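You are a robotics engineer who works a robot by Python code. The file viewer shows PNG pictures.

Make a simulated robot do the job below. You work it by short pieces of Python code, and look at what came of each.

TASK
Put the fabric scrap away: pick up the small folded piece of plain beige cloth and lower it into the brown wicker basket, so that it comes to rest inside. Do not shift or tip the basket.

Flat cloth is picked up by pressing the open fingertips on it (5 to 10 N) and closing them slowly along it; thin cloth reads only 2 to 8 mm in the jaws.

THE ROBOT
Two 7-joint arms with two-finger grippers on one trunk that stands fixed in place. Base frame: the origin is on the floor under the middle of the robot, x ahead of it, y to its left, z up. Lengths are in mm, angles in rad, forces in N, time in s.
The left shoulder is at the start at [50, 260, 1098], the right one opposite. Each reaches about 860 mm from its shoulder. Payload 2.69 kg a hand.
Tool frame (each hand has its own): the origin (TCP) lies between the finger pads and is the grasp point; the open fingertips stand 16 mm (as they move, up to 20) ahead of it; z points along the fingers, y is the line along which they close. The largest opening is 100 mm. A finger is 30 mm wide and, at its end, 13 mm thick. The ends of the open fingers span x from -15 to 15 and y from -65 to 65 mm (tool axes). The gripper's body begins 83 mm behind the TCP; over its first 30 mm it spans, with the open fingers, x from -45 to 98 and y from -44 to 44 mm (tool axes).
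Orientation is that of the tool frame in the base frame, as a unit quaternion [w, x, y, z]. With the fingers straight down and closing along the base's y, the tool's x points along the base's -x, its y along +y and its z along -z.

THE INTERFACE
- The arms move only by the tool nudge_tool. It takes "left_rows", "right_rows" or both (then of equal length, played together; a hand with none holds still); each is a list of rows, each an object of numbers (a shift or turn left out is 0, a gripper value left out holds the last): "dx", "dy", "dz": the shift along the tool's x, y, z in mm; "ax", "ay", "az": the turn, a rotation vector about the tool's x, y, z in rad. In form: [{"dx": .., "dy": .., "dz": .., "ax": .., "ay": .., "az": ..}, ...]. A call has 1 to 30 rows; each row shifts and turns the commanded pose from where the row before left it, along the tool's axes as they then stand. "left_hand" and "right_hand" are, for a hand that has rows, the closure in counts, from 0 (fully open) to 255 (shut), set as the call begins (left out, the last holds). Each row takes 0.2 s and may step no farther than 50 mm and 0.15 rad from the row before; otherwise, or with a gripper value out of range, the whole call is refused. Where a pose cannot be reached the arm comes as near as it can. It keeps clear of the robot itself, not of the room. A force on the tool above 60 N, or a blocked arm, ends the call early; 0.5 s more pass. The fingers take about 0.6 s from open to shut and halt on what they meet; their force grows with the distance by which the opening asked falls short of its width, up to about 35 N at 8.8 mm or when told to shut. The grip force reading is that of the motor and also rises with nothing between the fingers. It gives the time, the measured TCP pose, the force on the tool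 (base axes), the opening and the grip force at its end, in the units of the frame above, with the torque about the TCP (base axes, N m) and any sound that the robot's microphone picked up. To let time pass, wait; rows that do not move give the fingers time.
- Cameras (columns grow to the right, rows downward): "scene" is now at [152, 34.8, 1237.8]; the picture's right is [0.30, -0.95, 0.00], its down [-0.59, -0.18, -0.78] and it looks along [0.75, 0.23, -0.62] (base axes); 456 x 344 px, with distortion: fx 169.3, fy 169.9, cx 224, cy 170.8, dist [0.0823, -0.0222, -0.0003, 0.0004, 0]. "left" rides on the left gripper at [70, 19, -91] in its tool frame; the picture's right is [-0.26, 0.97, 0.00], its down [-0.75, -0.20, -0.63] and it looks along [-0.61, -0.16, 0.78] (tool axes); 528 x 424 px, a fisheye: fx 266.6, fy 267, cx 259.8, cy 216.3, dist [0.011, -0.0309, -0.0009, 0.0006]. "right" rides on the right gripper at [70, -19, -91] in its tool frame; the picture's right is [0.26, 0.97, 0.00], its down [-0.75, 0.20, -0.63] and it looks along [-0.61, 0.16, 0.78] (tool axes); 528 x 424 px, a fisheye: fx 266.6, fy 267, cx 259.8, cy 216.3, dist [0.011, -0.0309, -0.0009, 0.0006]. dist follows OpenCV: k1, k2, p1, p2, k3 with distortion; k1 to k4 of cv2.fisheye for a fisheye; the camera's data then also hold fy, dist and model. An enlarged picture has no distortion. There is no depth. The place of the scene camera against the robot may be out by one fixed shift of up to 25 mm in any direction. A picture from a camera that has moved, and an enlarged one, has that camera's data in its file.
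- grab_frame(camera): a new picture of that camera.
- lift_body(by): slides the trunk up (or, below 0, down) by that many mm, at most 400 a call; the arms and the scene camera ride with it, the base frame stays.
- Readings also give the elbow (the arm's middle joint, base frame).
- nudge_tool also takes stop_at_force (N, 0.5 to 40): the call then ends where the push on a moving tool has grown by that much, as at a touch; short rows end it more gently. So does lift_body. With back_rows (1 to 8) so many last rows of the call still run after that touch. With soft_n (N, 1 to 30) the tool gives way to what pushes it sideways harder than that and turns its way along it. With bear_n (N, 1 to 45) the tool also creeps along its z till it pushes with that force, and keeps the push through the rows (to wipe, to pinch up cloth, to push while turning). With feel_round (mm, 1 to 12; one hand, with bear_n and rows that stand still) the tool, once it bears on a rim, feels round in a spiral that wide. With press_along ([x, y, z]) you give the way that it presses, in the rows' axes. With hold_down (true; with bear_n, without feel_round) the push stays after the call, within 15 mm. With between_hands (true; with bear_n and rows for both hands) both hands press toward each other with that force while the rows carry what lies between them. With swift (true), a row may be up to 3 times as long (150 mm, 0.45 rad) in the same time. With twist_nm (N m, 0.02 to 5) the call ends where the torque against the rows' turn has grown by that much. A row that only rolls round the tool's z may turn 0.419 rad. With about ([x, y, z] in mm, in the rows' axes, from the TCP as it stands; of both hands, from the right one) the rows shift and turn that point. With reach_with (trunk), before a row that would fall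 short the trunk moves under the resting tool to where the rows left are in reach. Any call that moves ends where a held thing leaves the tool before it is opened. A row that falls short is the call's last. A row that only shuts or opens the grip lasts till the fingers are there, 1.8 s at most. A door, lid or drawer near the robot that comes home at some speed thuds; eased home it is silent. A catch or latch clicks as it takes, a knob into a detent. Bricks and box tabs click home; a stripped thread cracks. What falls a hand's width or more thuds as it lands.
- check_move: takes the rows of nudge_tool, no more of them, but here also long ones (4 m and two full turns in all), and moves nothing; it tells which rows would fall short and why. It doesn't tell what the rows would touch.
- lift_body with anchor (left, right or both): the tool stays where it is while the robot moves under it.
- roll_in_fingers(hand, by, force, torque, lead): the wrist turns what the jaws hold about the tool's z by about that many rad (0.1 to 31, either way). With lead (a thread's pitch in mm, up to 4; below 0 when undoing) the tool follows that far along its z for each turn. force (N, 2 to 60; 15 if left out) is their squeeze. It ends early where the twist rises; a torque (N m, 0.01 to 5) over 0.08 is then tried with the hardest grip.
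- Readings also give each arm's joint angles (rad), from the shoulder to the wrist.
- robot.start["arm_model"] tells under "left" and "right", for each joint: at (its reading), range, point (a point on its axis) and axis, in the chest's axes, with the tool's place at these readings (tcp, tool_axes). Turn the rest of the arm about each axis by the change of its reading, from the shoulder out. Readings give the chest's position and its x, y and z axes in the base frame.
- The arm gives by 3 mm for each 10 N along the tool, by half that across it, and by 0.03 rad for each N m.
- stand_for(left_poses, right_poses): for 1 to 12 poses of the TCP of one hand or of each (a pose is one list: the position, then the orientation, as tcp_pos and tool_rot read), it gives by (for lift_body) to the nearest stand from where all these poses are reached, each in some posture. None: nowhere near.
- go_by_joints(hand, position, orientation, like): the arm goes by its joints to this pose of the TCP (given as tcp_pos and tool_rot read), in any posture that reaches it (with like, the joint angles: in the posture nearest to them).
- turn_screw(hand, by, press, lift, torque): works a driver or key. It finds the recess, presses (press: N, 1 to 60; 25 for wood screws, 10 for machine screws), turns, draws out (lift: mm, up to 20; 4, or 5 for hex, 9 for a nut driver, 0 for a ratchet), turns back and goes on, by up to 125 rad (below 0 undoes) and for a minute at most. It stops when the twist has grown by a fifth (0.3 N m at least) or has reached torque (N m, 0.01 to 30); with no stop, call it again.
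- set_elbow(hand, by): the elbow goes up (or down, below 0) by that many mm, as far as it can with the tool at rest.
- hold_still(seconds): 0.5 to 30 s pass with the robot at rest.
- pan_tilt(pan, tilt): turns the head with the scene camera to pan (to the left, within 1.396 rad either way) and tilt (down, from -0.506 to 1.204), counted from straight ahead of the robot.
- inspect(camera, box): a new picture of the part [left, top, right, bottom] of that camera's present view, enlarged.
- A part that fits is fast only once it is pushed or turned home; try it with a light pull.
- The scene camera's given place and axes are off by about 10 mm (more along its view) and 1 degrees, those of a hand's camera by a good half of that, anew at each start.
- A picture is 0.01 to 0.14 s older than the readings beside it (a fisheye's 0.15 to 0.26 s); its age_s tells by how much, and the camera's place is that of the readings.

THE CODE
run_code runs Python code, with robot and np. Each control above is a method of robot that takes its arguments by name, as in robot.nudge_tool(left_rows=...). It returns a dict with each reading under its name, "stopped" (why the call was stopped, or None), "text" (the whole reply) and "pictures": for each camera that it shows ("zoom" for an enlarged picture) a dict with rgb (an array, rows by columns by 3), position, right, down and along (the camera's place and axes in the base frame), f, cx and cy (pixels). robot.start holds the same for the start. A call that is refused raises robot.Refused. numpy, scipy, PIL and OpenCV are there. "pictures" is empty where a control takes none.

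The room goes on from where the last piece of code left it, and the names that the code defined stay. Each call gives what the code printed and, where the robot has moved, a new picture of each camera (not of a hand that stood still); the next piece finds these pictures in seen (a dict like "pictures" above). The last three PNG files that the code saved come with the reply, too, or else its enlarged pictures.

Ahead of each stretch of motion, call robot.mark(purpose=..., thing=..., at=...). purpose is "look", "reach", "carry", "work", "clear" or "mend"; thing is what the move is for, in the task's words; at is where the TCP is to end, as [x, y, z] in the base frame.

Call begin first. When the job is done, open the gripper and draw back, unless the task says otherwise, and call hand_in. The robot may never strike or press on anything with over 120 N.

Request:
begin()

```text
The code runs in /workdir/runs/start0.
clock: 0.0
left_tcp_pos: [427.4, 286.9, 1203.1]
left_tool_rot: [0.001, 0.0, 1.0, 0.0]
left_force: [0.0, -0.4, 0.0]
left_ft_torque: [0.04, 0.01, 0.0]
left_width: 99.9
left_finger_force: 0.2
left_joint angles: [-0.37, 2.478, 0.791, 1.567, 2.409, -1.726, 0.602]
left_elbow: [156.5, 452.9, 1346.5]
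right_tcp_pos: [441.9, -38.7, 1229.1]
right_tool_rot: [0.0, 0.0, 1.0, 0.0]
right_force: [-0.1, -0.1, -0.3]
right_ft_torque: [-0.01, 0.03, 0.01]
right_width: 100.0
right_finger_force: 0.0
right_joint angles: [2.183, 0.166, -1.41, 1.176, -1.068, 2.011, -1.967]
right_elbow: [317.5, -294.1, 1288.4]
trunk travel left (down, up): [-156.0, 166.0]
chest position: [0.4, -1.0, 1099.9]
chest axes: [[1.0, 0.0, 0.0], [0.0, 1.0, 0.0], [0.0, 0.0, 1.0]]
head pan, tilt: [0.3, 0.672]
at 0 s; pictures: scene, right, left
```

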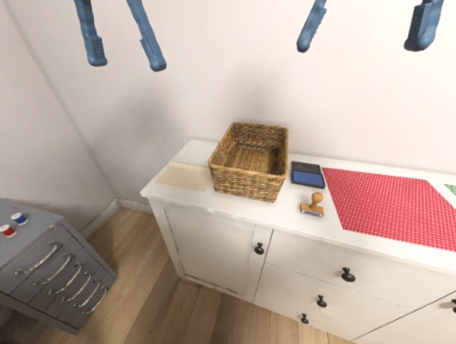

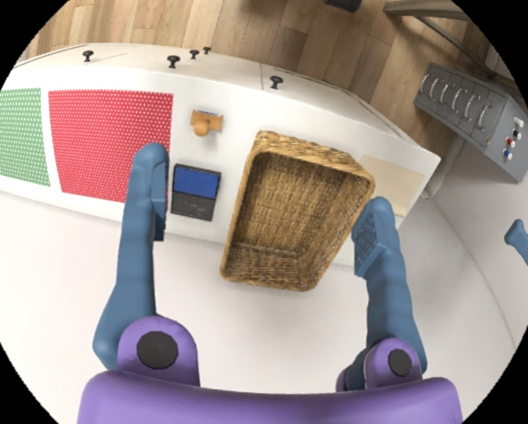

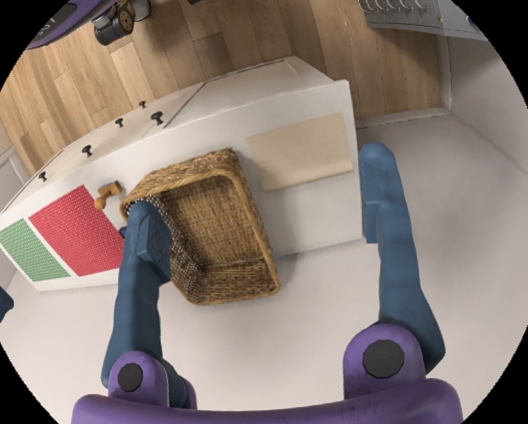

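```python
from PIL import Image
import cv2
S=robot.start
for k,p in S['pictures'].items():
    print(k,{a:(b if a!='rgb' else b.shape) for a,b in p.items()})
    Image.fromarray(p['rgb']).resize((p['rgb'].shape[1]*3,p['rgb'].shape[0]*3),Image.LANCZOS).save(f'/workdir/runs/start0/s_{k}.png')
print({k:v for k,v in S.items() if k not in('pictures','text')})
```

```text
scene {'position': array([ 152. ,   34.8, 1237.8]), 'right': array([ 0.2965, -0.955 ,  0.    ]), 'down': array([-0.5946, -0.1846, -0.7825]), 'along': array([ 0.7473,  0.232 , -0.6226]), 'f': 169.3, 'cx': 224.0, 'cy': 170.8, 'fy': 169.9, 'dist': array([ 0.0823, -0.0222, -0.0003,  0.0004,  0.    ]), 'model': 'radial', 'age_s': 0.041, 'rgb': (344, 456, 3)}
right {'position': array([ 373.4,  -56.6, 1320.7]), 'right': array([-0.2583,  0.9661,  0.0018]), 'down': array([0.7504, 0.1995, 0.6303]), 'along': array([ 0.6085,  0.1641, -0.7764]), 'f': 266.6, 'cx': 259.8, 'cy': 216.3, 'fy': 267.0, 'dist': array([ 0.011 , -0.0309, -0.0009,  0.0006]), 'model': 'fisheye', 'age_s': 0.189, 'rgb': (424, 528, 3)}
left {'position': array([ 357.4,  304.3, 1293.3]), 'right': array([ 2.556e-01,  9.668e-01, -9.000e-04]), 'down': array([ 0.7509, -0.1979,  0.63  ]), 'along': array([ 0.6089, -0.1617, -0.7766]), 'f': 266.6, 'cx': 259.8, 'cy': 216.3, 'fy': 267.0, 'dist': array([ 0.011 , -0.0309, -0.0009,  0.0006]), 'model': 'fisheye', 'age_s': 0.188, 'rgb': (424, 528, 3)}
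{'stopped': None, 'clock': 0.0, 'left_tcp_pos': [427.4, 286.9, 1203.1], 'left_tool_rot': [0.001, 0.0, 1.0, 0.0], 'left_force': [0.0, -0.4, 0.0], 'left_ft_torque': [0.04, 0.01, 0.0], 'left_width': 99.9, 'left_finger_force': 0.2, 'left_joint angles': [-0.37, 2.478, 0.791, 1.567, 2.409, -1.726, 0.602], 'left_elbow': [156.5, 452.9, 1346.5], 'right_tcp_pos': [441.9, -38.7, 1229.1], 'right_tool_rot': [0.0, 0.0, 1.0, 0.0], 'right_force': [-0.1, -0.1, -0.3], 'right_ft_torque': [-0.01, 0.03, 0.01], 'right_width': 100.0, 'right_finger_force': 0.0, 'right_joint angles': [2.183, 0.166, -1.41, 1.176, -1.068, 2.011, -1.967], 'right_elbow': [317.5, -294.1, 1288.4], 'trunk travel left (down, up)': [-156.0, 166.0], 'chest position': [0.4, -1.0, 1099.9], 'chest axes': [[1.0, 0.0, 0.0], [0.0, 1.0, 0.0], [0.0, 0.0, 1.0]], 'head pan, tilt': [0.3, 0.672], 'arm_model': {'left': {'at': [-0.36966, 2.47767, 0.79029, 1.568, 2.40786, -1.72665, 0.60144], 'range': [[-1.15192, 2.96706], [-0.40143, 2.56563], [-2.56563, 2.56563], [0.03491, 2.51327], [-2.86234, 2.86234], [-2.00713, 2.00713], [-3.00197, 3.00197]], 'point': [[50.0, 191.4, 0.0], [50.0, 260.0, 0.0], [78.2, 321.0, 72.7], [160.2, 452.2, 245.4], [249.3, 407.4, 276.1], [426.7, 286.0, 310.0], [426.7, 286.0, 255.0]], 'axis': [[0.0, -1.0, 0.0], [0.9324, 0.0, -0.3613], [-0.2846, -0.6163, -0.7343], [0.5058, 0.5541, -0.6611], [-0.8151, 0.5579, -0.156], [-0.5647, -0.8253, -0.0005], [-0.001, 0.0001, 1.0]], 'slides': [False, False, False, False, False, False, False], 'tcp': [426.9, 286.0, 105.0], 'tool_axes': [[-1.0, -0.0013, -0.001], [-0.0013, 1.0, -0.0001], [0.001, -0.0001, -1.0]]}, 'right': {'at': [2.18271, 0.16616, -1.41023, 1.17618, -1.06744, 2.00992, -1.96664], 'range': [[-1.15192, 2.96706], [-0.40143, 2.56563], [-2.56563, 2.56563], [0.03491, 2.51327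], [-2.86234, 2.86234], [-2.00713, 2.00713], [-3.00197, 3.00197]], 'point': [[50.0, -191.4, 0.0], [50.0, -260.0, 0.0], [129.9, -276.4, 56.1], [317.2, -295.1, 191.5], [367.5, -220.1, 243.7], [443.5, -38.4, 336.2], [443.5, -38.4, 281.2]], 'axis': [[0.0, -1.0, 0.0], [0.5745, 0.0, -0.8185], [0.8073, -0.1653, 0.5666], [-0.5887, -0.1577, 0.7928], [0.3489, 0.8352, 0.4252], [-0.9227, 0.3855, 0.0], [0.0, 0.0, -1.0]], 'slides': [False, False, False, False, False, False, False], 'tcp': [443.5, -38.4, 131.2], 'tool_axes': [[-1.0, 0.0, 0.0], [0.0, 1.0, 0.0], [0.0, 0.0, -1.0]]}}}
at 0 s; pictures: s_scene.png, s_right.png, s_left.png
```

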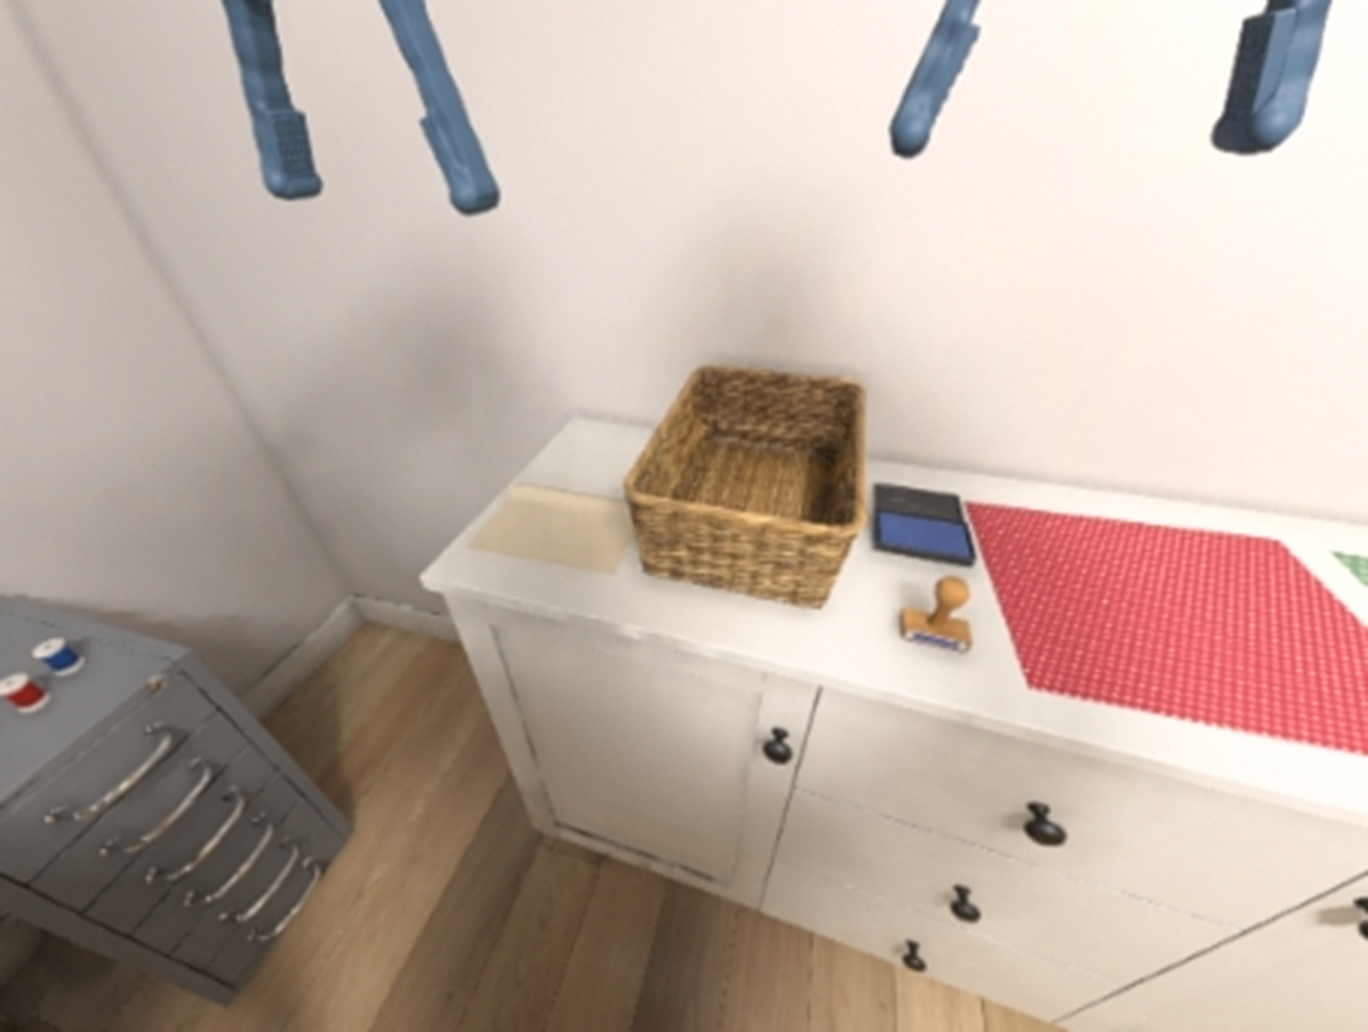

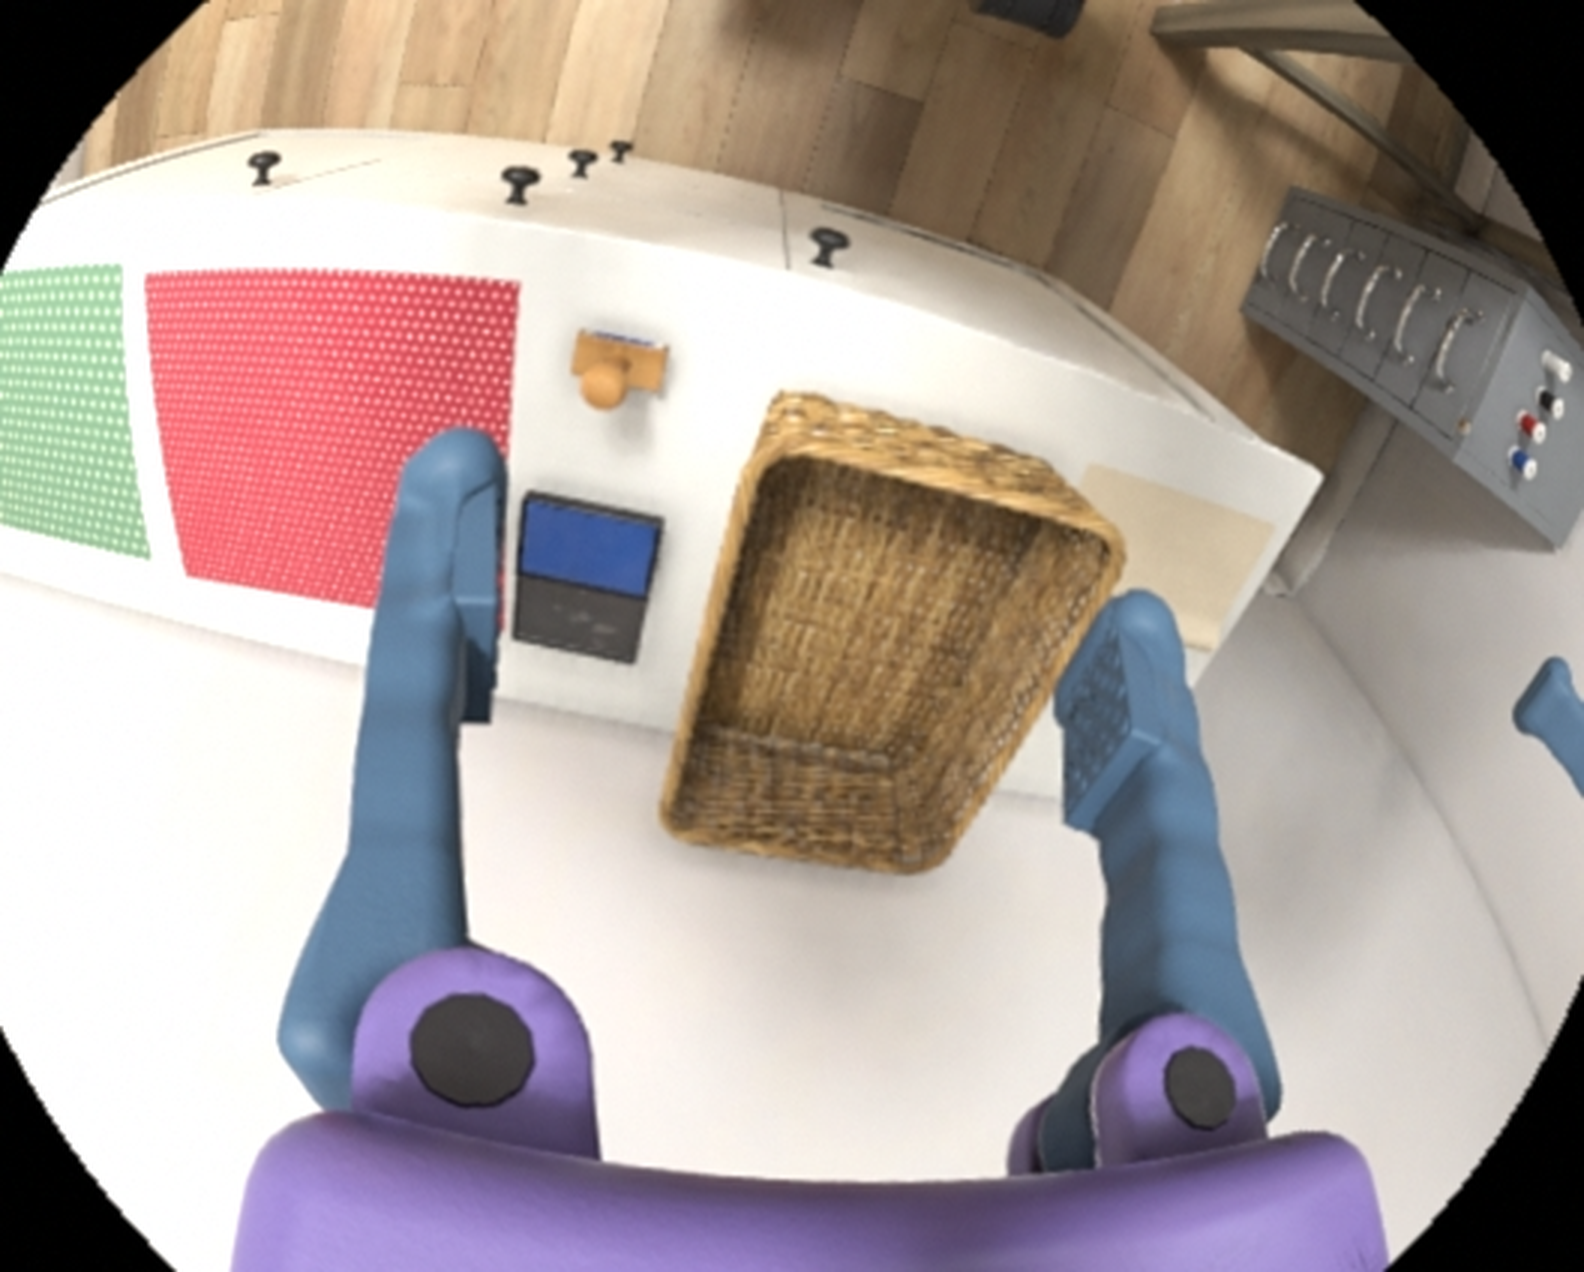

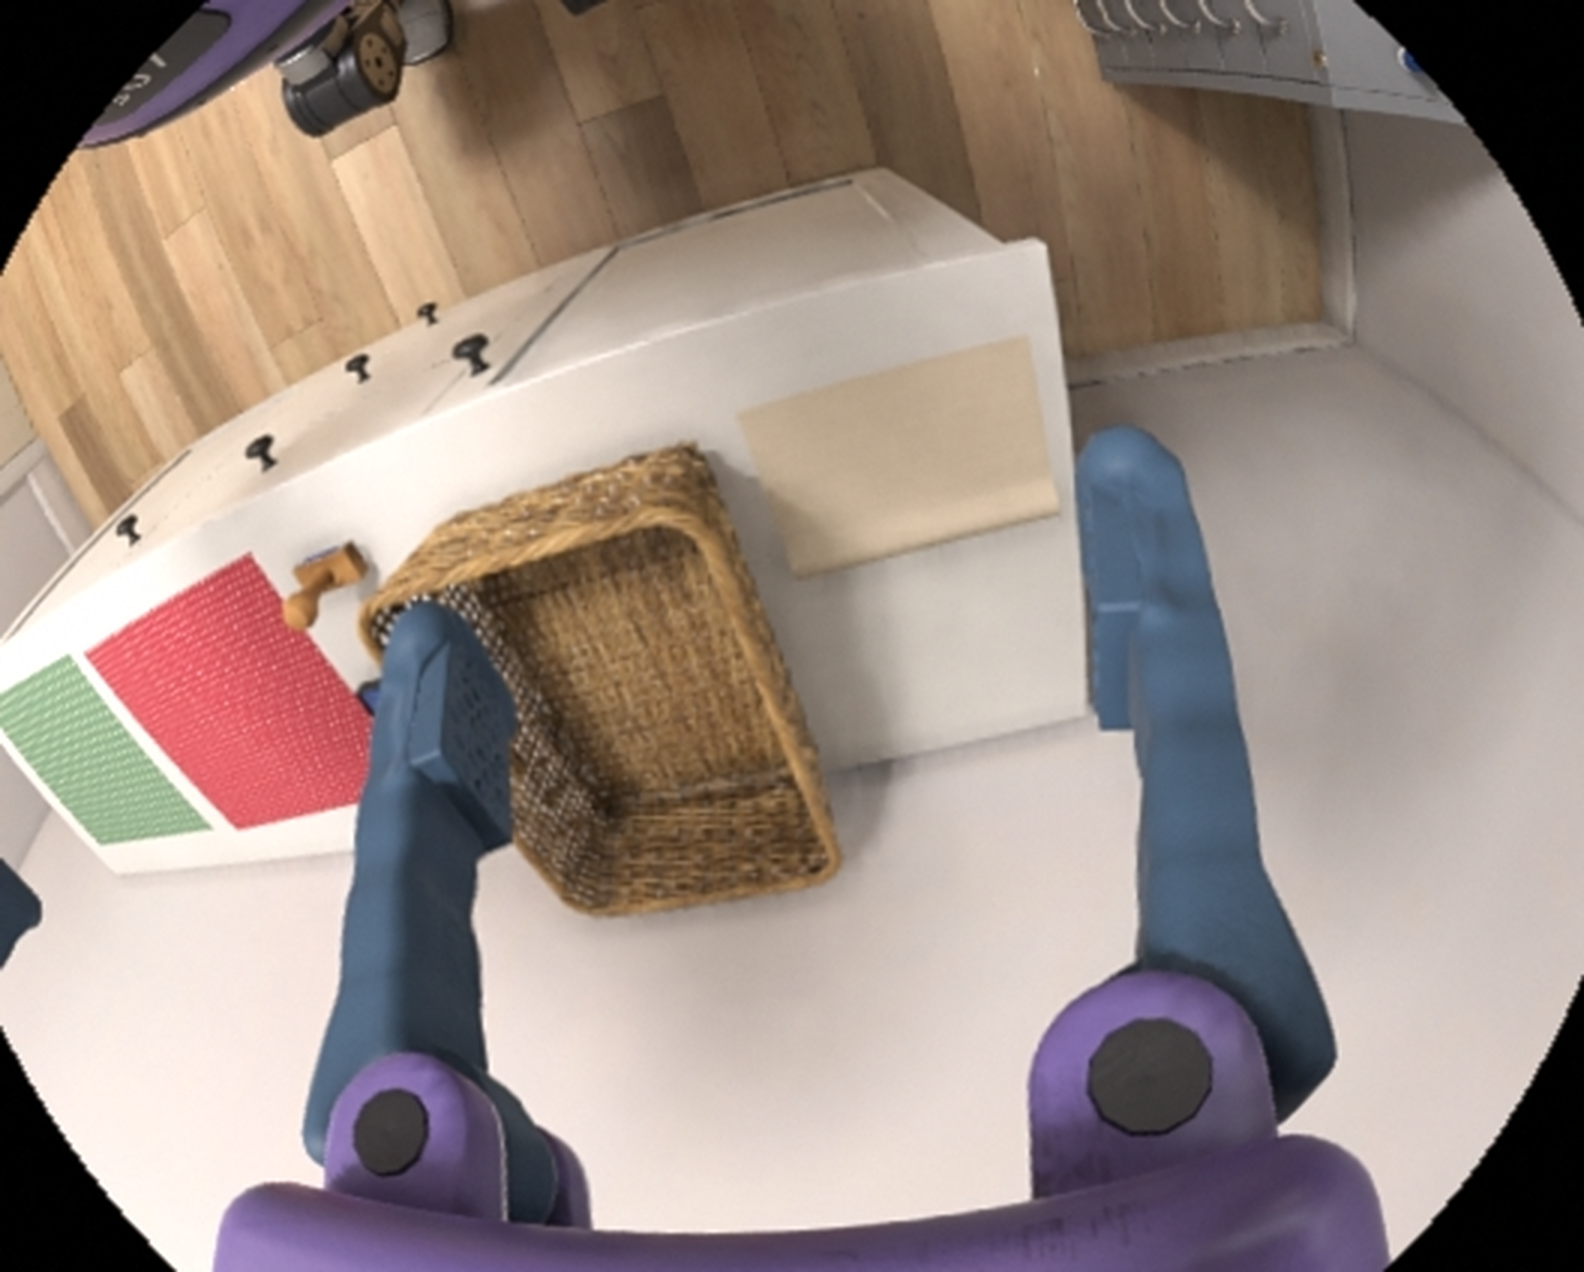

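```python
def ray(p,u,v):
    K=np.array([[p['f'],0,p['cx']],[0,p.get('fy',p['f']),p['cy']],[0,0,1.]])
    pt=np.array([[[u,v]]],float)
    m=p.get('model')
    if m=='fisheye': x=cv2.fisheye.undistortPoints(pt,K,np.array(p['dist'],float))[0,0]
    elif m=='radial': x=cv2.undistortPoints(pt,K,np.array(p['dist'],float))[0,0]
    else: x=cv2.undistortPoints(pt,K,None)[0,0]
    d=np.array(p['right'])*x[0]+np.array(p['down'])*x[1]+np.array(p['along'])
    return np.array(p['position'],float),d/np.linalg.norm(d)
def tri(rs):
    A=np.zeros((3,3));b=np.zeros(3)
    for o,d in rs:
        M=np.eye(3)-np.outer(d,d);A+=M;b+=M@o
    X=np.linalg.solve(A,b)
    return X.round(1),[round(float(np.linalg.norm(np.cross(X-o,d))),1) for o,d in rs]
def onz(r,z):
    o,d=r;return (o+d*(z-o[2])/d[2]).round(1)
P=S['pictures']
def r3(k,u,v): return ray(P[k],(u+.5)/3-.5,(v+.5)/3-.5)
print('table corner',tri([r3('scene',420,578),r3('right',1323,472),r3('left',1043,241)]))
print('cloth FL',tri([r3('scene',468,546),r3('right',1275,524),r3('left',1029,337)]))
print('cloth FR',tri([r3('scene',615,573),r3('right',1089,463),r3('left',739,413)]))
print('cloth BL',tri([r3('scene',513,484),r3('right',1212,650),r3('left',1059,512)]))
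print('red FL',tri([r3('scene',1030,688),r3('right',520,283),r3('left',250,553)]))
print('basket rim FL',tri([r3('scene',630,490),r3('right',1118,540),r3('left',690,512)]))
print('basket rim FR',tri([r3('scene',858,528),r3('right',765,447),r3('left',366,607)]))
print('basket rim BL',tri([r3('scene',702,368),r3('right',935,866),r3('left',832,874)]))
print('basket rim BR',tri([r3('scene',860,383),r3('right',668,830),r3('left',582,909)]))
Z={}
Z['left']=robot.inspect(camera='left',box=[220,80,380,220])['pictures']['zoom']
Z['scene']=robot.inspect(camera='scene',box=[130,110,300,220])['pictures']['zoom']
Z['right']=robot.inspect(camera='right',box=[320,120,450,240])['pictures']['zoom']
for k in Z: print(k,Z[k]['rgb'].shape)
```

```text
table corner (array([474.6, 442.8, 800.6]), [2.9, 4.4, 3.1])
cloth FL (array([536.7, 423.4, 801.2]), [1.8, 3.2, 2.6])
cloth FR (array([544.4, 227.8, 803.9]), [1.4, 2.6, 2.0])
cloth BL (array([667.2, 432.3, 809.1]), [5.7, 5.2, 3.9])
red FL (array([ 522.3, -195.2,  807.4]), [3.2, 3.0, 3.2])
basket rim FL (array([546.1, 204.3, 926.4]), [2.3, 1.5, 2.9])
basket rim FR (array([550. , -17.9, 926.2]), [5.3, 0.7, 4.7])
basket rim BL (array([869.5, 211.2, 930.9]), [1.6, 1.5, 0.9])
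basket rim BR (array([881.7, -13.1, 927.5]), [1.7, 1.0, 1.9])
left (528, 528, 3)
scene (347, 456, 3)
right (528, 528, 3)
at 0 s; pictures: 002_zoom.png, 003_zoom.png, 004_zoom.png
```

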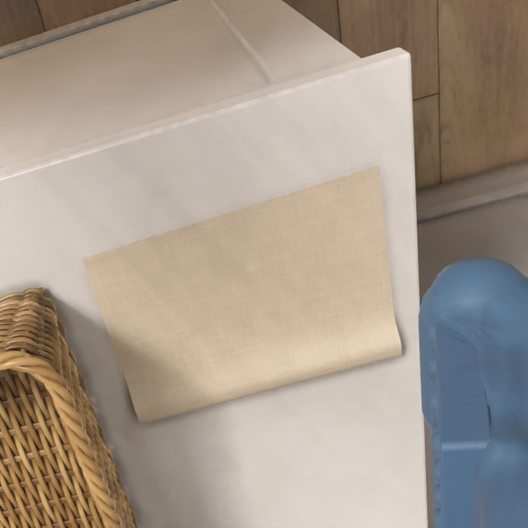

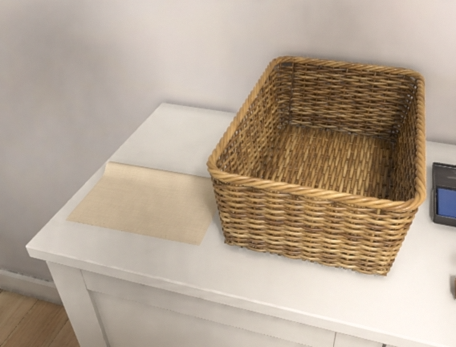

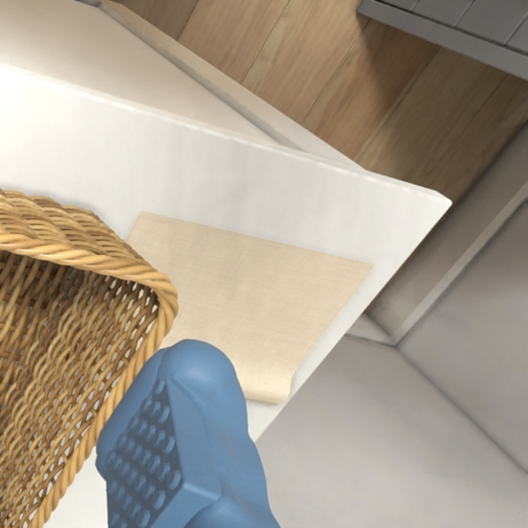

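```python
from scipy.spatial.transform import Rotation as Rot
def q2R(q): return Rot.from_quat([q[1],q[2],q[3],q[0]])
def R2q(R):
    q=R.as_quat();return [q[3],q[0],q[1],q[2]]
print('corner',tri([ray(Z['left'],410,52),ray(Z['right'],452,201),ray(Z['scene'],26,247)]))
print('FL',tri([ray(Z['left'],379,166),ray(Z['right'],373,265),ray(Z['scene'],66,220)]))
print('FR',tri([ray(Z['left'],82,259),ray(Z['right'],141,212),ray(Z['scene'],199,245)]))
for n,uv,z in [('FL',(379,166),803),('FR',(82,259),803),('BL',(402,353),810),('BR',(140,423),810),('bask base',(48,290),803)]:
    print(n,onz(ray(Z['left'],*uv),z))
Rd=q2R([0,0,1,0])
def rows_path(p0,R0,wps):
    rows=[];p=np.array(p0,float);R=R0
    for q,Rn in wps:
        d=R.inv().apply(np.array(q,float)-p);a=(R.inv()*Rn).as_rotvec()
        rows.append(dict(dx=float(d[0]),dy=float(d[1]),dz=float(d[2]),ax=float(a[0]),ay=float(a[1]),az=float(a[2])))
        p=np.array(q,float);R=Rn
    return rows
p0=S['left_tcp_pos'];R0=q2R(S['left_tool_rot'])
for x,t in [(660,0),(690,0),(690,0.15),(705,0.2)]:
    Rt=Rot.from_rotvec([0,-t,0])*Rd
    r=robot.check_move(left_rows=rows_path(p0,R0,[([615,328,900],Rd),([615,328,818],Rd),([615,328,1100],Rd),([x,97,1100],Rt),([x,97,860],Rt)]))
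    print(x,t,r['text'])
```

```text
corner (array([478. , 446.4, 797.4]), [3.4, 5.7, 3.2])
FL (array([537.1, 425.3, 799.6]), [3.3, 5.3, 3.0])
FR (array([544.1, 227.6, 803.5]), [2.1, 4.1, 3.0])
FL [533.3 422.  803. ]
FR [543.4 225.6 803. ]
BL [667.1 430.1 810. ]
BR [677.9 232.2 810. ]
bask base [558.7 196.4 803. ]
660 0 left hand would fall short: row 1, 2, 3, 4, 5 (row 1: joint 1, 2 at its end (1 is at the shoulder); short by 12.0 mm and 0.0 rad; another posture of the arm reaches the last pose; with reach_with the robot looks for a place from which the rows are in reach)
690 0 left hand would fall short: row 1, 2, 3, 4, 5 (row 1: joint 1, 2 at its end (1 is at the shoulder); short by 12.0 mm and 0.0 rad; no clear posture reaches the last pose from here; it does with the tool turned by [0.0, -0.524, 0.0] rad about the base axes; with reach_with the robot looks for a place from which the rows are in reach)
690 0.15 left hand would fall short: row 1, 2, 3, 4, 5 (row 1: joint 1, 2 at its end (1 is at the shoulder); short by 12.0 mm and 0.0 rad; another posture of the arm reaches the last pose; with reach_with the robot looks for a place from which the rows are in reach)
705 0.2 left hand would fall short: row 1, 2, 3, 4, 5 (row 1: joint 1, 2 at its end (1 is at the shoulder); short by 12.0 mm and 0.0 rad; another posture of the arm reaches the last pose; with reach_with the robot looks for a place from which the rows are in reach)
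at 0 s; pictures: scene
```

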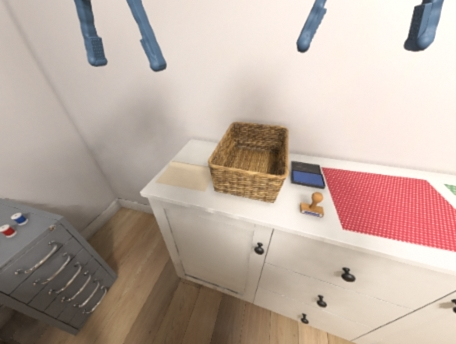

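```python
from scipy.optimize import least_squares
AM=S['arm_model']
chest=np.array(S['chest position'])
def fk(q,hand='left',full=False,chest=chest):
    m=AM[hand];R=np.eye(3);t=np.zeros(3);pts=[]
    for i in range(7):
        a=np.array(m['axis'][i]);a=a/np.linalg.norm(a);p=np.array(m['point'][i])
        pts.append(R@p+t+chest)
        Ri=Rot.from_rotvec(a*(q[i]-m['at'][i])).as_matrix()
        t=R@(p-Ri@p)+t;R=R@Ri
    pos=R@np.array(m['tcp'])+t+chest;Rt=R@np.array(m['tool_axes']).T
    return (pos,Rt,pts) if full else (pos,Rt)
def ik(pos,R,q0,hand='left',w=0.5,chest=chest):
    rg=np.array(AM[hand]['range'])
    def f(q):
        p,Rt=fk(q,hand,chest=chest)
        return np.r_[p-pos,300*Rot.from_matrix(R.as_matrix().T@Rt).as_rotvec(),w*(q-q0)]
    s=least_squares(f,np.clip(q0,rg[:,0]+1e-3,rg[:,1]-1e-3),bounds=(rg[:,0],rg[:,1]),max_nfev=80)
    return s.x,np.linalg.norm(s.fun[:6])
rg=np.array(AM['left']['range']);q0=np.array(S['left_joint angles'])
rng=np.random.default_rng(0)
np.set_printoptions(suppress=True,linewidth=200)
for pos,R in [([615,328,900],Rd),([680,97,870],Rot.from_rotvec([0,-.15,0])*Rd)]:
    out=[]
    for i in range(30):
        q,e=ik(np.array(pos),R,q0 if i==0 else rng.uniform(rg[:,0],rg[:,1]))
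        if e<2 or i==0: out.append((np.abs(q-q0).sum(),q.round(2),round(e,1),fk(q,full=True)[2][3].round()))
    out.sort(key=lambda a:a[0])
    print(pos)
    for o in out: print(round(o[0],2),*o[1:])
r=robot.stand_for(left_poses=[[615,328,818,0,0,1,0],[615,328,1080,0,0,1,0],[680,97,1080]+R2q(Rot.from_rotvec([0,-.3,0])*Rd),[680,97,860]+R2q(Rot.from_rotvec([0,-.2,0])*Rd)])
print(r['text'])
```

```text
[615, 328, 900]
2.27 [-1.15  2.57  0.78  1.19  2.13 -1.22  0.38] 7.6 [ 316.  427. 1203.]
7.3 [ 1.22  0.57 -0.85  1.14  1.06 -1.89  0.38] 0.0 [ 323.  425. 1014.]
7.33 [ 1.2   0.55 -0.8   1.14  1.02 -1.91  0.36] 0.0 [ 324.  421. 1008.]
7.39 [ 1.16  0.52 -0.69  1.14  0.92 -1.96  0.33] 0.0 [325. 411. 996.]
7.49 [ 1.11  0.46 -0.57  1.14  0.8  -2.01  0.28] 0.0 [327. 397. 982.]
7.49 [ 1.11  0.46 -0.57  1.14  0.8  -2.01  0.28] 0.0 [327. 397. 982.]
11.11 [ 1.31 -0.37  1.06  1.14  1.97  1.83  2.49] 0.0 [ 356.  154. 1030.]
12.54 [ 1.79 -0.4   1.96  1.14 -1.88 -1.38 -0.67] 0.0 [ 356.  147. 1159.]
12.76 [ 1.79 -0.4   1.96  1.14  1.26  1.38  2.47] 0.0 [ 356.  147. 1159.]
13.48 [ 1.96 -0.29  2.35  1.14  0.91  1.2   2.57] 0.0 [ 351.  178. 1210.]
13.82 [ 2.03 -0.22  2.51  1.14  0.73  1.13  2.65] 0.0 [ 349.  199. 1229.]
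13.86 [ 2.05 -0.19  2.57  1.14 -2.47 -1.11 -0.47] 0.0 [ 348.  206. 1234.]
13.93 [ 2.05 -0.19  2.57  1.14  0.67  1.11  2.67] 0.0 [ 348.  206. 1234.]
16.99 [ 1.39  0.66 -1.22  1.14 -1.8   1.73 -2.7 ] 0.0 [ 320.  446. 1059.]
17.19 [ 1.67  0.68 -1.75  1.14 -1.45  1.5  -2.69] 0.0 [ 319.  450. 1124.]
[680, 97, 870]
2.79 [-1.15  2.57  0.96  1.58  1.8  -0.9   0.89] 142.6 [ 316.  425. 1206.]
8.4 [ 1.3   0.02 -0.91  0.73  0.81 -1.64  0.54] 0.0 [ 372.  249. 1023.]
8.4 [ 1.27 -0.01 -0.79  0.73  0.7  -1.67  0.51] 0.0 [ 369.  242. 1014.]
8.42 [ 1.24 -0.03 -0.71  0.73  0.6  -1.69  0.48] 0.0 [ 367.  235. 1008.]
8.68 [ 1.48  0.09 -1.45  0.73  1.34 -1.46  0.64] 0.0 [ 380.  270. 1073.]
8.87 [ 1.15 -0.28 -0.02  0.73 -0.13 -1.75  0.22] 0.0 [348. 169. 989.]
8.89 [ 1.57  0.09 -1.71  0.73  1.58 -1.36  0.65] 0.0 [ 381.  270. 1098.]
8.93 [ 1.59  0.09 -1.75  0.73  1.62 -1.35  0.65] 0.0 [ 381.  270. 1103.]
8.97 [ 1.61  0.09 -1.79  0.73  1.67 -1.33  0.65] 0.0 [ 381.  269. 1107.]
9.12 [ 1.68  0.07 -1.99  0.73  1.87 -1.26  0.63] 0.0 [ 380.  262. 1126.]
9.14 [ 1.69  0.06 -2.02  0.73  1.89 -1.25  0.63] 0.0 [ 380.  261. 1129.]
13.23 [ 1.16 -0.35  0.19  0.73  2.79  1.73 -3.  ] 0.0 [343. 148. 993.]
17.81 [ 1.58  0.09 -1.71  0.74 -1.56  1.36 -2.49] 0.0 [ 381.  270. 1099.]
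17.81 [ 1.6   0.09 -1.76  0.74 -1.5   1.34 -2.49] 0.0 [ 381.  270. 1104.]
17.86 [ 1.68  0.06 -2.02  0.74 -1.25  1.25 -2.51] 0.0 [ 380.  261. 1129.]
17.93 [ 1.32  0.03 -0.97  0.73 -2.27  1.62 -2.58] 0.0 [ 373.  253. 1028.]
17.94 [ 1.77  0.01 -2.28  0.74 -0.97  1.16 -2.56] 0.0 [ 377.  246. 1152.]
by: 0.0
at 0 s; pictures: scene
```

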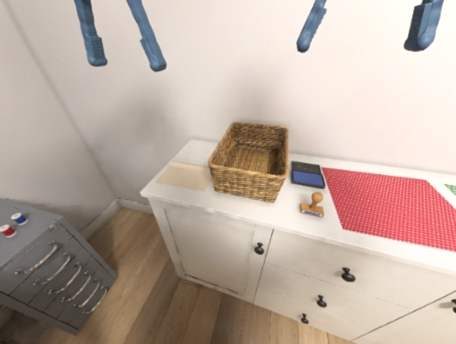

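```python
yaw=np.arctan2(10.4,197)
Rg=Rot.from_rotvec([0,0,yaw])*Rd
for tgt in ([600,326,1020],):
  tgt=np.array(tgt,float)
  for seed in ([1.3,.6,-.9,1.2,1.1,-1.9,.4],[1.5,.68,-1.3,1.2,1.4,-1.7,.45],[1.7,.68,-1.7,1.2,1.7,-1.5,.45],[2,.6,-2.1,1.2,2.1,-1.5,.45]):
    q,e=ik(tgt,Rg,np.array(seed))
    print(q.round(2),round(e,1))
    for s in np.linspace(0,1,7):
        p,Rt,pts=fk(q0+(q-q0)*s,full=True)
        print('   ',p.round(),Rt[:,2].round(2),pts[3].round())
```

```text
[ 1.51  0.62 -1.03  1.15  1.3  -2.01  0.51] 0.0
    [ 427.  285. 1205.] [ 0. -0. -1.] [ 161.  451. 1345.]
    [ 402.  463. 1222.] [ 0.17 -0.08 -0.98] [  79.  527. 1292.]
    [ 371.  580. 1153.] [ 0.23 -0.2  -0.95] [  45.  574. 1199.]
    [ 390.  605. 1047.] [ 0.19 -0.34 -0.92] [  72.  589. 1103.]
    [459. 546. 972.] [ 0.08 -0.41 -0.91] [ 151.  568. 1041.]
    [540. 440. 963.] [-0.03 -0.31 -0.95] [ 250.  516. 1039.]
    [ 600.  326. 1020.] [ 0. -0. -1.] [ 329.  437. 1095.]
[ 1.63  0.66 -1.27  1.15  1.47 -1.9   0.53] 0.0
    [ 427.  285. 1205.] [ 0. -0. -1.] [ 161.  451. 1345.]
    [ 402.  464. 1220.] [ 0.17 -0.09 -0.98] [  75.  526. 1294.]
    [ 372.  577. 1149.] [ 0.24 -0.24 -0.94] [  40.  573. 1202.]
    [ 394.  595. 1042.] [ 0.2  -0.39 -0.9 ] [  69.  589. 1108.]
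    [465. 531. 969.] [ 0.07 -0.46 -0.88] [ 149.  571. 1052.]
    [543. 426. 963.] [-0.04 -0.34 -0.94] [ 247.  521. 1058.]
    [ 600.  326. 1020.] [ 0. -0. -1.] [ 321.  447. 1123.]
[ 1.86  0.68 -1.69  1.15  1.75 -1.72  0.52] 0.0
    [ 427.  285. 1205.] [ 0. -0. -1.] [ 161.  451. 1345.]
    [ 400.  467. 1216.] [ 0.18 -0.13 -0.98] [  69.  526. 1294.]
    [ 373.  574. 1135.] [ 0.25 -0.32 -0.91] [  33.  574. 1200.]
    [ 405.  576. 1025.] [ 0.21 -0.5  -0.84] [  68.  589. 1108.]
    [479. 495. 960.] [ 0.06 -0.55 -0.83] [ 154.  571. 1063.]
    [549. 393. 960.] [-0.06 -0.39 -0.92] [ 250.  522. 1089.]
    [ 600.  326. 1020.] [ 0. -0. -1.] [ 309.  451. 1174.]
[ 2.08  0.62 -2.12  1.15  2.04 -1.54  0.46] 0.0
    [ 427.  285. 1205.] [ 0. -0. -1.] [ 161.  451. 1345.]
    [ 398.  472. 1208.] [ 0.18 -0.19 -0.96] [  62.  529. 1291.]
    [ 378.  569. 1114.] [ 0.27 -0.42 -0.87] [  29.  577. 1189.]
    [ 423.  544. 1000.] [ 0.21 -0.62 -0.76] [  76.  589. 1099.]
    [497. 441. 944.] [ 0.03 -0.66 -0.75] [ 172.  565. 1070.]
    [555. 346. 951.] [-0.1  -0.45 -0.89] [ 263.  511. 1120.]
    [ 600.  326. 1020.] [ 0. -0. -1.] [ 299.  436. 1227.]
at 0 s; pictures: none, as the robot has not moved
```

```python
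print('leg foot',onz(r3('right',1158,22),0), r3('right',1395,50), r3('right',1470,210),onz(r3('right',1470,210),0))
print('cab top corner',tri([r3('scene',190,652),r3('right',1458,462),r3('left',1335,103)]))
print('room corner',tri([r3('scene',362,620),r3('right',1280,575),r3('left',1325,325)]))
a=robot.inspect(camera='right',box=[370,0,528,130])
a=robot.inspect(camera='left',box=[300,0,528,130])
```

```text
leg foot [ -3.9 474.3   0. ] (array([ 373.4,  -56.6, 1320.7]), array([-0.36464438,  0.56798129, -0.73785617])) (array([ 373.4,  -56.6, 1320.7]), array([-0.23520327,  0.69531772, -0.67912642])) [ -84.  1295.6    0. ]
cab top corner (array([401.5, 820.3, 621.4]), [5.2, 12.8, 7.7])
room corner (array([ 881.4, 1245.1,   -1.3]), [15.1, 24.3, 13.5])
at 0 s; pictures: 012_zoom.png, 013_zoom.png
```

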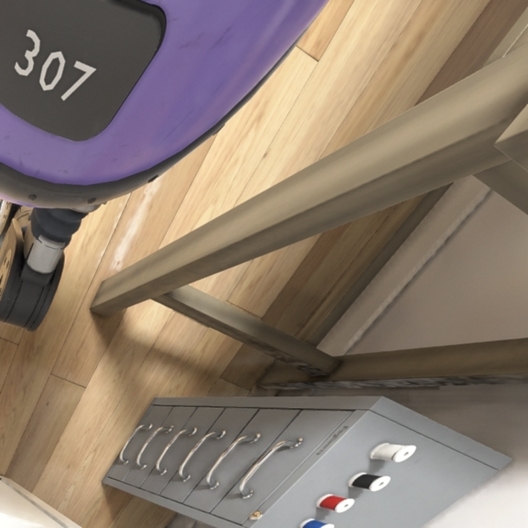

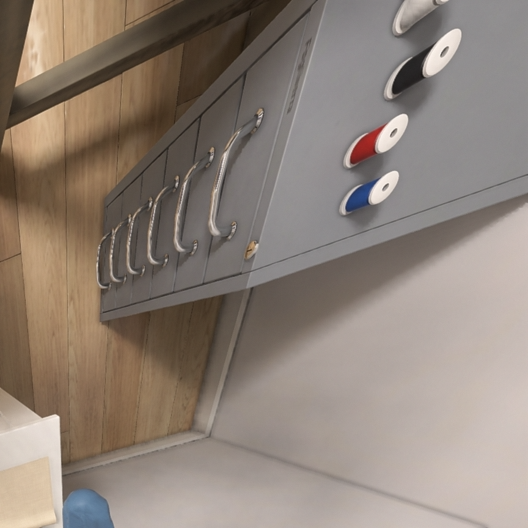

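```python
a=robot.inspect(camera='right',box=[400,0,528,20])['pictures']['zoom']
b=robot.inspect(camera='left',box=[100,0,528,20])['pictures']['zoom']
c=robot.inspect(camera='right',box=[508,0,528,160])['pictures']['zoom']
for p in(a,b,c): print({k:v for k,v in p.items() if k!='rgb'})
```

```text
{'position': array([ 373.4,  -56.6, 1320.7]), 'right': array([-0.2583,  0.9661,  0.0018]), 'down': array([0.7504, 0.1995, 0.6303]), 'along': array([ 0.6085,  0.1641, -0.7764]), 'f': 380.5, 'cx': -288.3, 'cy': 815.9, 'age_s': 0.189}
{'position': array([ 357.4,  304.3, 1293.3]), 'right': array([ 0.2556,  0.9668, -0.0009]), 'down': array([ 0.7509, -0.1979,  0.63  ]), 'along': array([ 0.6089, -0.1617, -0.7766]), 'f': 168.2, 'cx': 167.2, 'cy': 360.4, 'age_s': 0.188}
{'position': array([ 373.4,  -56.6, 1320.7]), 'right': array([-0.2583,  0.9661,  0.0018]), 'down': array([0.7504, 0.1995, 0.6303]), 'along': array([ 0.6085,  0.1641, -0.7764]), 'f': 289.9, 'cx': -93.9, 'cy': 621.5, 'age_s': 0.189}
at 0 s; pictures: 014_zoom.png, 015_zoom.png, 016_zoom.png
```

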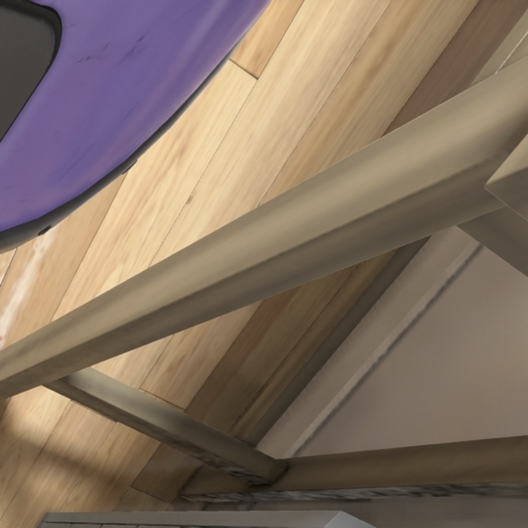

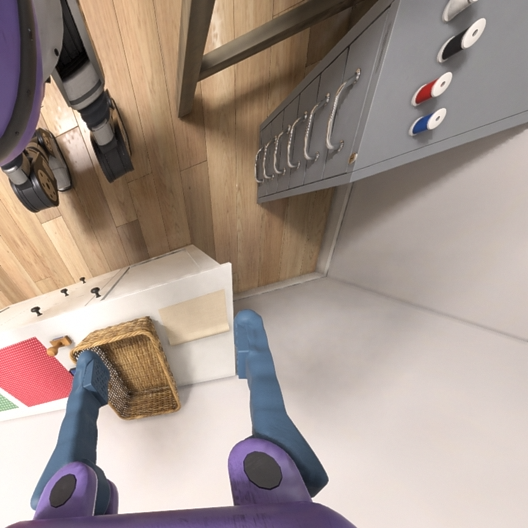

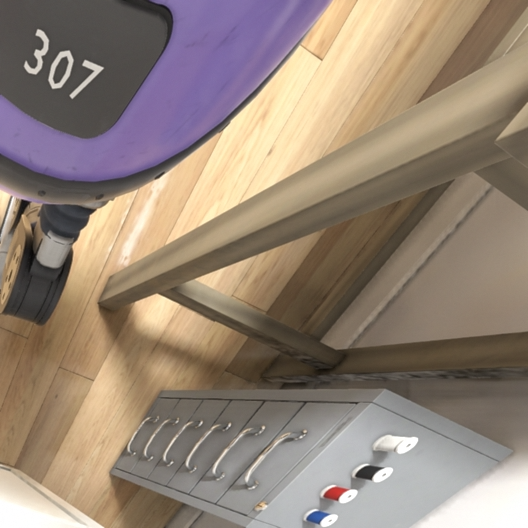

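```python
robot.mark(purpose='look',thing='free space for the left arm on its way to the beige cloth',at=S['left_tcp_pos'])
r=robot.pan_tilt(pan=1.25,tilt=0.55)
print(r['text'])
```

```text
clock: 1.6
left_tcp_pos: [427.4, 286.9, 1203.1]
left_tool_rot: [0.001, 0.0, 1.0, 0.0]
left_force: [0.0, -0.5, -1.1]
left_ft_torque: [-0.04, 0.01, 0.0]
left_width: 99.9
left_finger_force: 0.1
left_joint angles: [-0.37, 2.478, 0.791, 1.567, 2.409, -1.726, 0.602]
left_elbow: [156.5, 452.9, 1346.5]
right_tcp_pos: [441.9, -38.7, 1229.1]
right_tool_rot: [0.0, 0.0, 1.0, 0.0]
right_force: [0.2, 0.7, 0.2]
right_ft_torque: [0.0, 0.04, -0.02]
right_width: 100.0
right_finger_force: 0.0
right_joint angles: [2.183, 0.166, -1.41, 1.176, -1.068, 2.011, -1.967]
right_elbow: [317.5, -294.1, 1288.4]
trunk travel left (down, up): [-156.0, 166.0]
chest position: [0.4, -1.0, 1099.9]
chest axes: [[1.0, 0.0, 0.0], [0.0, 1.0, 0.0], [0.0, 0.0, 1.0]]
head pan, tilt: [1.248, 0.552]
at 2 s; pictures: scene
```

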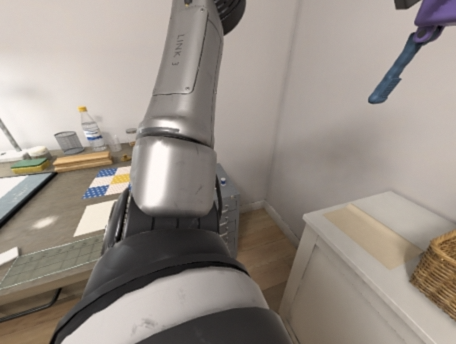

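```python
a=robot.inspect(camera='scene',box=[40,140,170,260])['pictures']['zoom']
b=robot.inspect(camera='scene',box=[300,180,456,300])['pictures']['zoom']
```

```text
at 2 s; pictures: 019_zoom.png, 020_zoom.png
```

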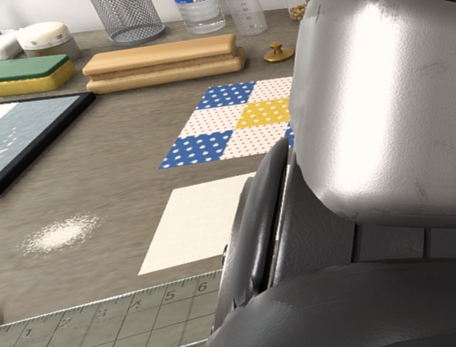

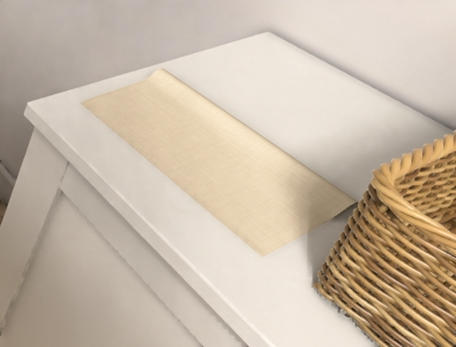

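```python
robot.mark(purpose='reach',thing='folded beige cloth',at=[605,326,1020])
robot.pan_tilt(pan=0.38,tilt=0.58)
r=robot.go_by_joints(hand='left',position=[605,326,1020],orientation=[float(v) for v in R2q(Rg)],like=[1.63,0.66,-1.27,1.15,1.47,-1.88,0.53])
print(r['text'])
```

```text
clock: 7.9
left_tcp_pos: [605.2, 325.5, 1020.5]
left_tool_rot: [0.0, -0.025, 1.0, -0.003]
left_force: [0.1, 0.3, 0.8]
left_ft_torque: [-0.02, 0.0, -0.01]
left_width: 99.9
left_finger_force: 0.1
left_joint angles: [1.637, 0.644, -1.265, 1.114, 1.466, -1.902, 0.511]
left_elbow: [323.7, 443.4, 1123.6]
right_tcp_pos: [441.8, -38.7, 1229.2]
right_tool_rot: [0.0, 0.0, 1.0, 0.0]
right_force: [0.8, -0.9, -0.7]
right_ft_torque: [0.01, 0.03, -0.04]
right_width: 100.0
right_finger_force: 0.1
right_joint angles: [2.187, 0.168, -1.419, 1.178, -1.061, 2.004, -1.969]
right_elbow: [317.5, -292.9, 1290.1]
trunk travel left (down, up): [-156.0, 166.0]
chest position: [0.3, -1.0, 1100.3]
chest axes: [[1.0, 0.0, 0.0001], [0.0, 1.0, 0.0001], [-0.0001, -0.0001, 1.0]]
head pan, tilt: [0.379, 0.578]
at 8 s; pictures: scene, left
```

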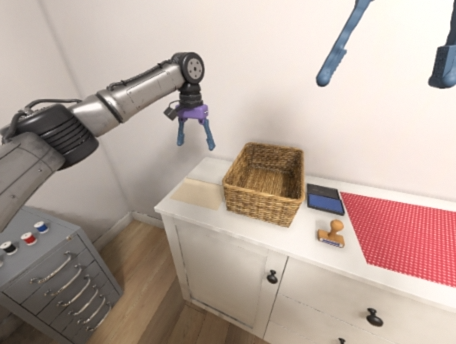

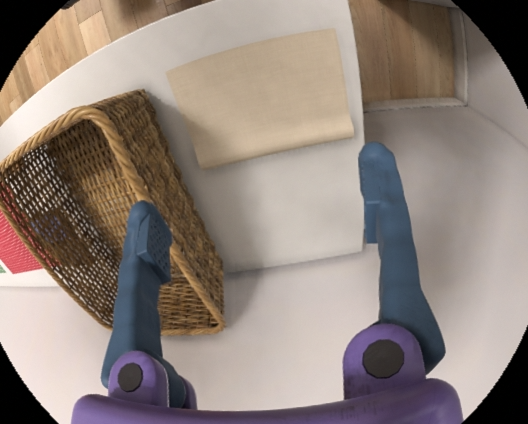

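```python
last=r
L1=seen['left'];SC1=seen['scene']
ZS1=robot.inspect(camera='scene',box=[150,120,330,245])['pictures']['zoom']
for n,a_,b_ in [('FL',(335,28),(379,166)),('FR',(166,72),(82,259)),('BL',(354,136),(402,353)),('BR',(200,168),(140,423))]:
    print(n,tri([ray(L1,*a_),ray(Z['left'],*b_)]),onz(ray(L1,*a_),803))
p0=last['left_tcp_pos'];R0=q2R(last['left_tool_rot'])
def tilt(t,yw=0): return Rot.from_rotvec([0,-t,0])*Rot.from_rotvec([0,0,yw])*Rd
for x,t1,t2 in [(680,0.3,0.15),(700,0.35,0.25),(715,0.45,0.3)]:
    r=robot.check_move(left_rows=rows_path(p0,R0,[([618,328,840],Rg),([618,328,815],Rg),([618,328,950],Rg),([640,320,1080],tilt(.2)),([x,97,1080],tilt(t1)),([x,97,960],tilt(t2)),([x,97,860],tilt(t2))]))
    print(x,t1,t2,r['text'])
Image.fromarray(L1['rgb']).resize((1056,848),Image.LANCZOS).save('l1.png')
```

```text
FL (array([538.7, 426.5, 788.2]), [0.9, 0.9]) [538.6 423.5 803. ]
FR (array([548.5, 223. , 790.9]), [0.7, 0.7]) [548.3 226.8 803. ]
BL (array([686.5, 438.7, 780.2]), [0.8, 0.8]) [676.3 432.7 803. ]
BR (array([676.4, 232.1, 813.9]), [1.1, 1.1]) [682.6 227.3 803. ]
680 0.3 0.15 every row is in reach
700 0.35 0.25 every row is in reach
715 0.45 0.3 every row is in reach
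at 8 s; pictures: scene, l1.png
```

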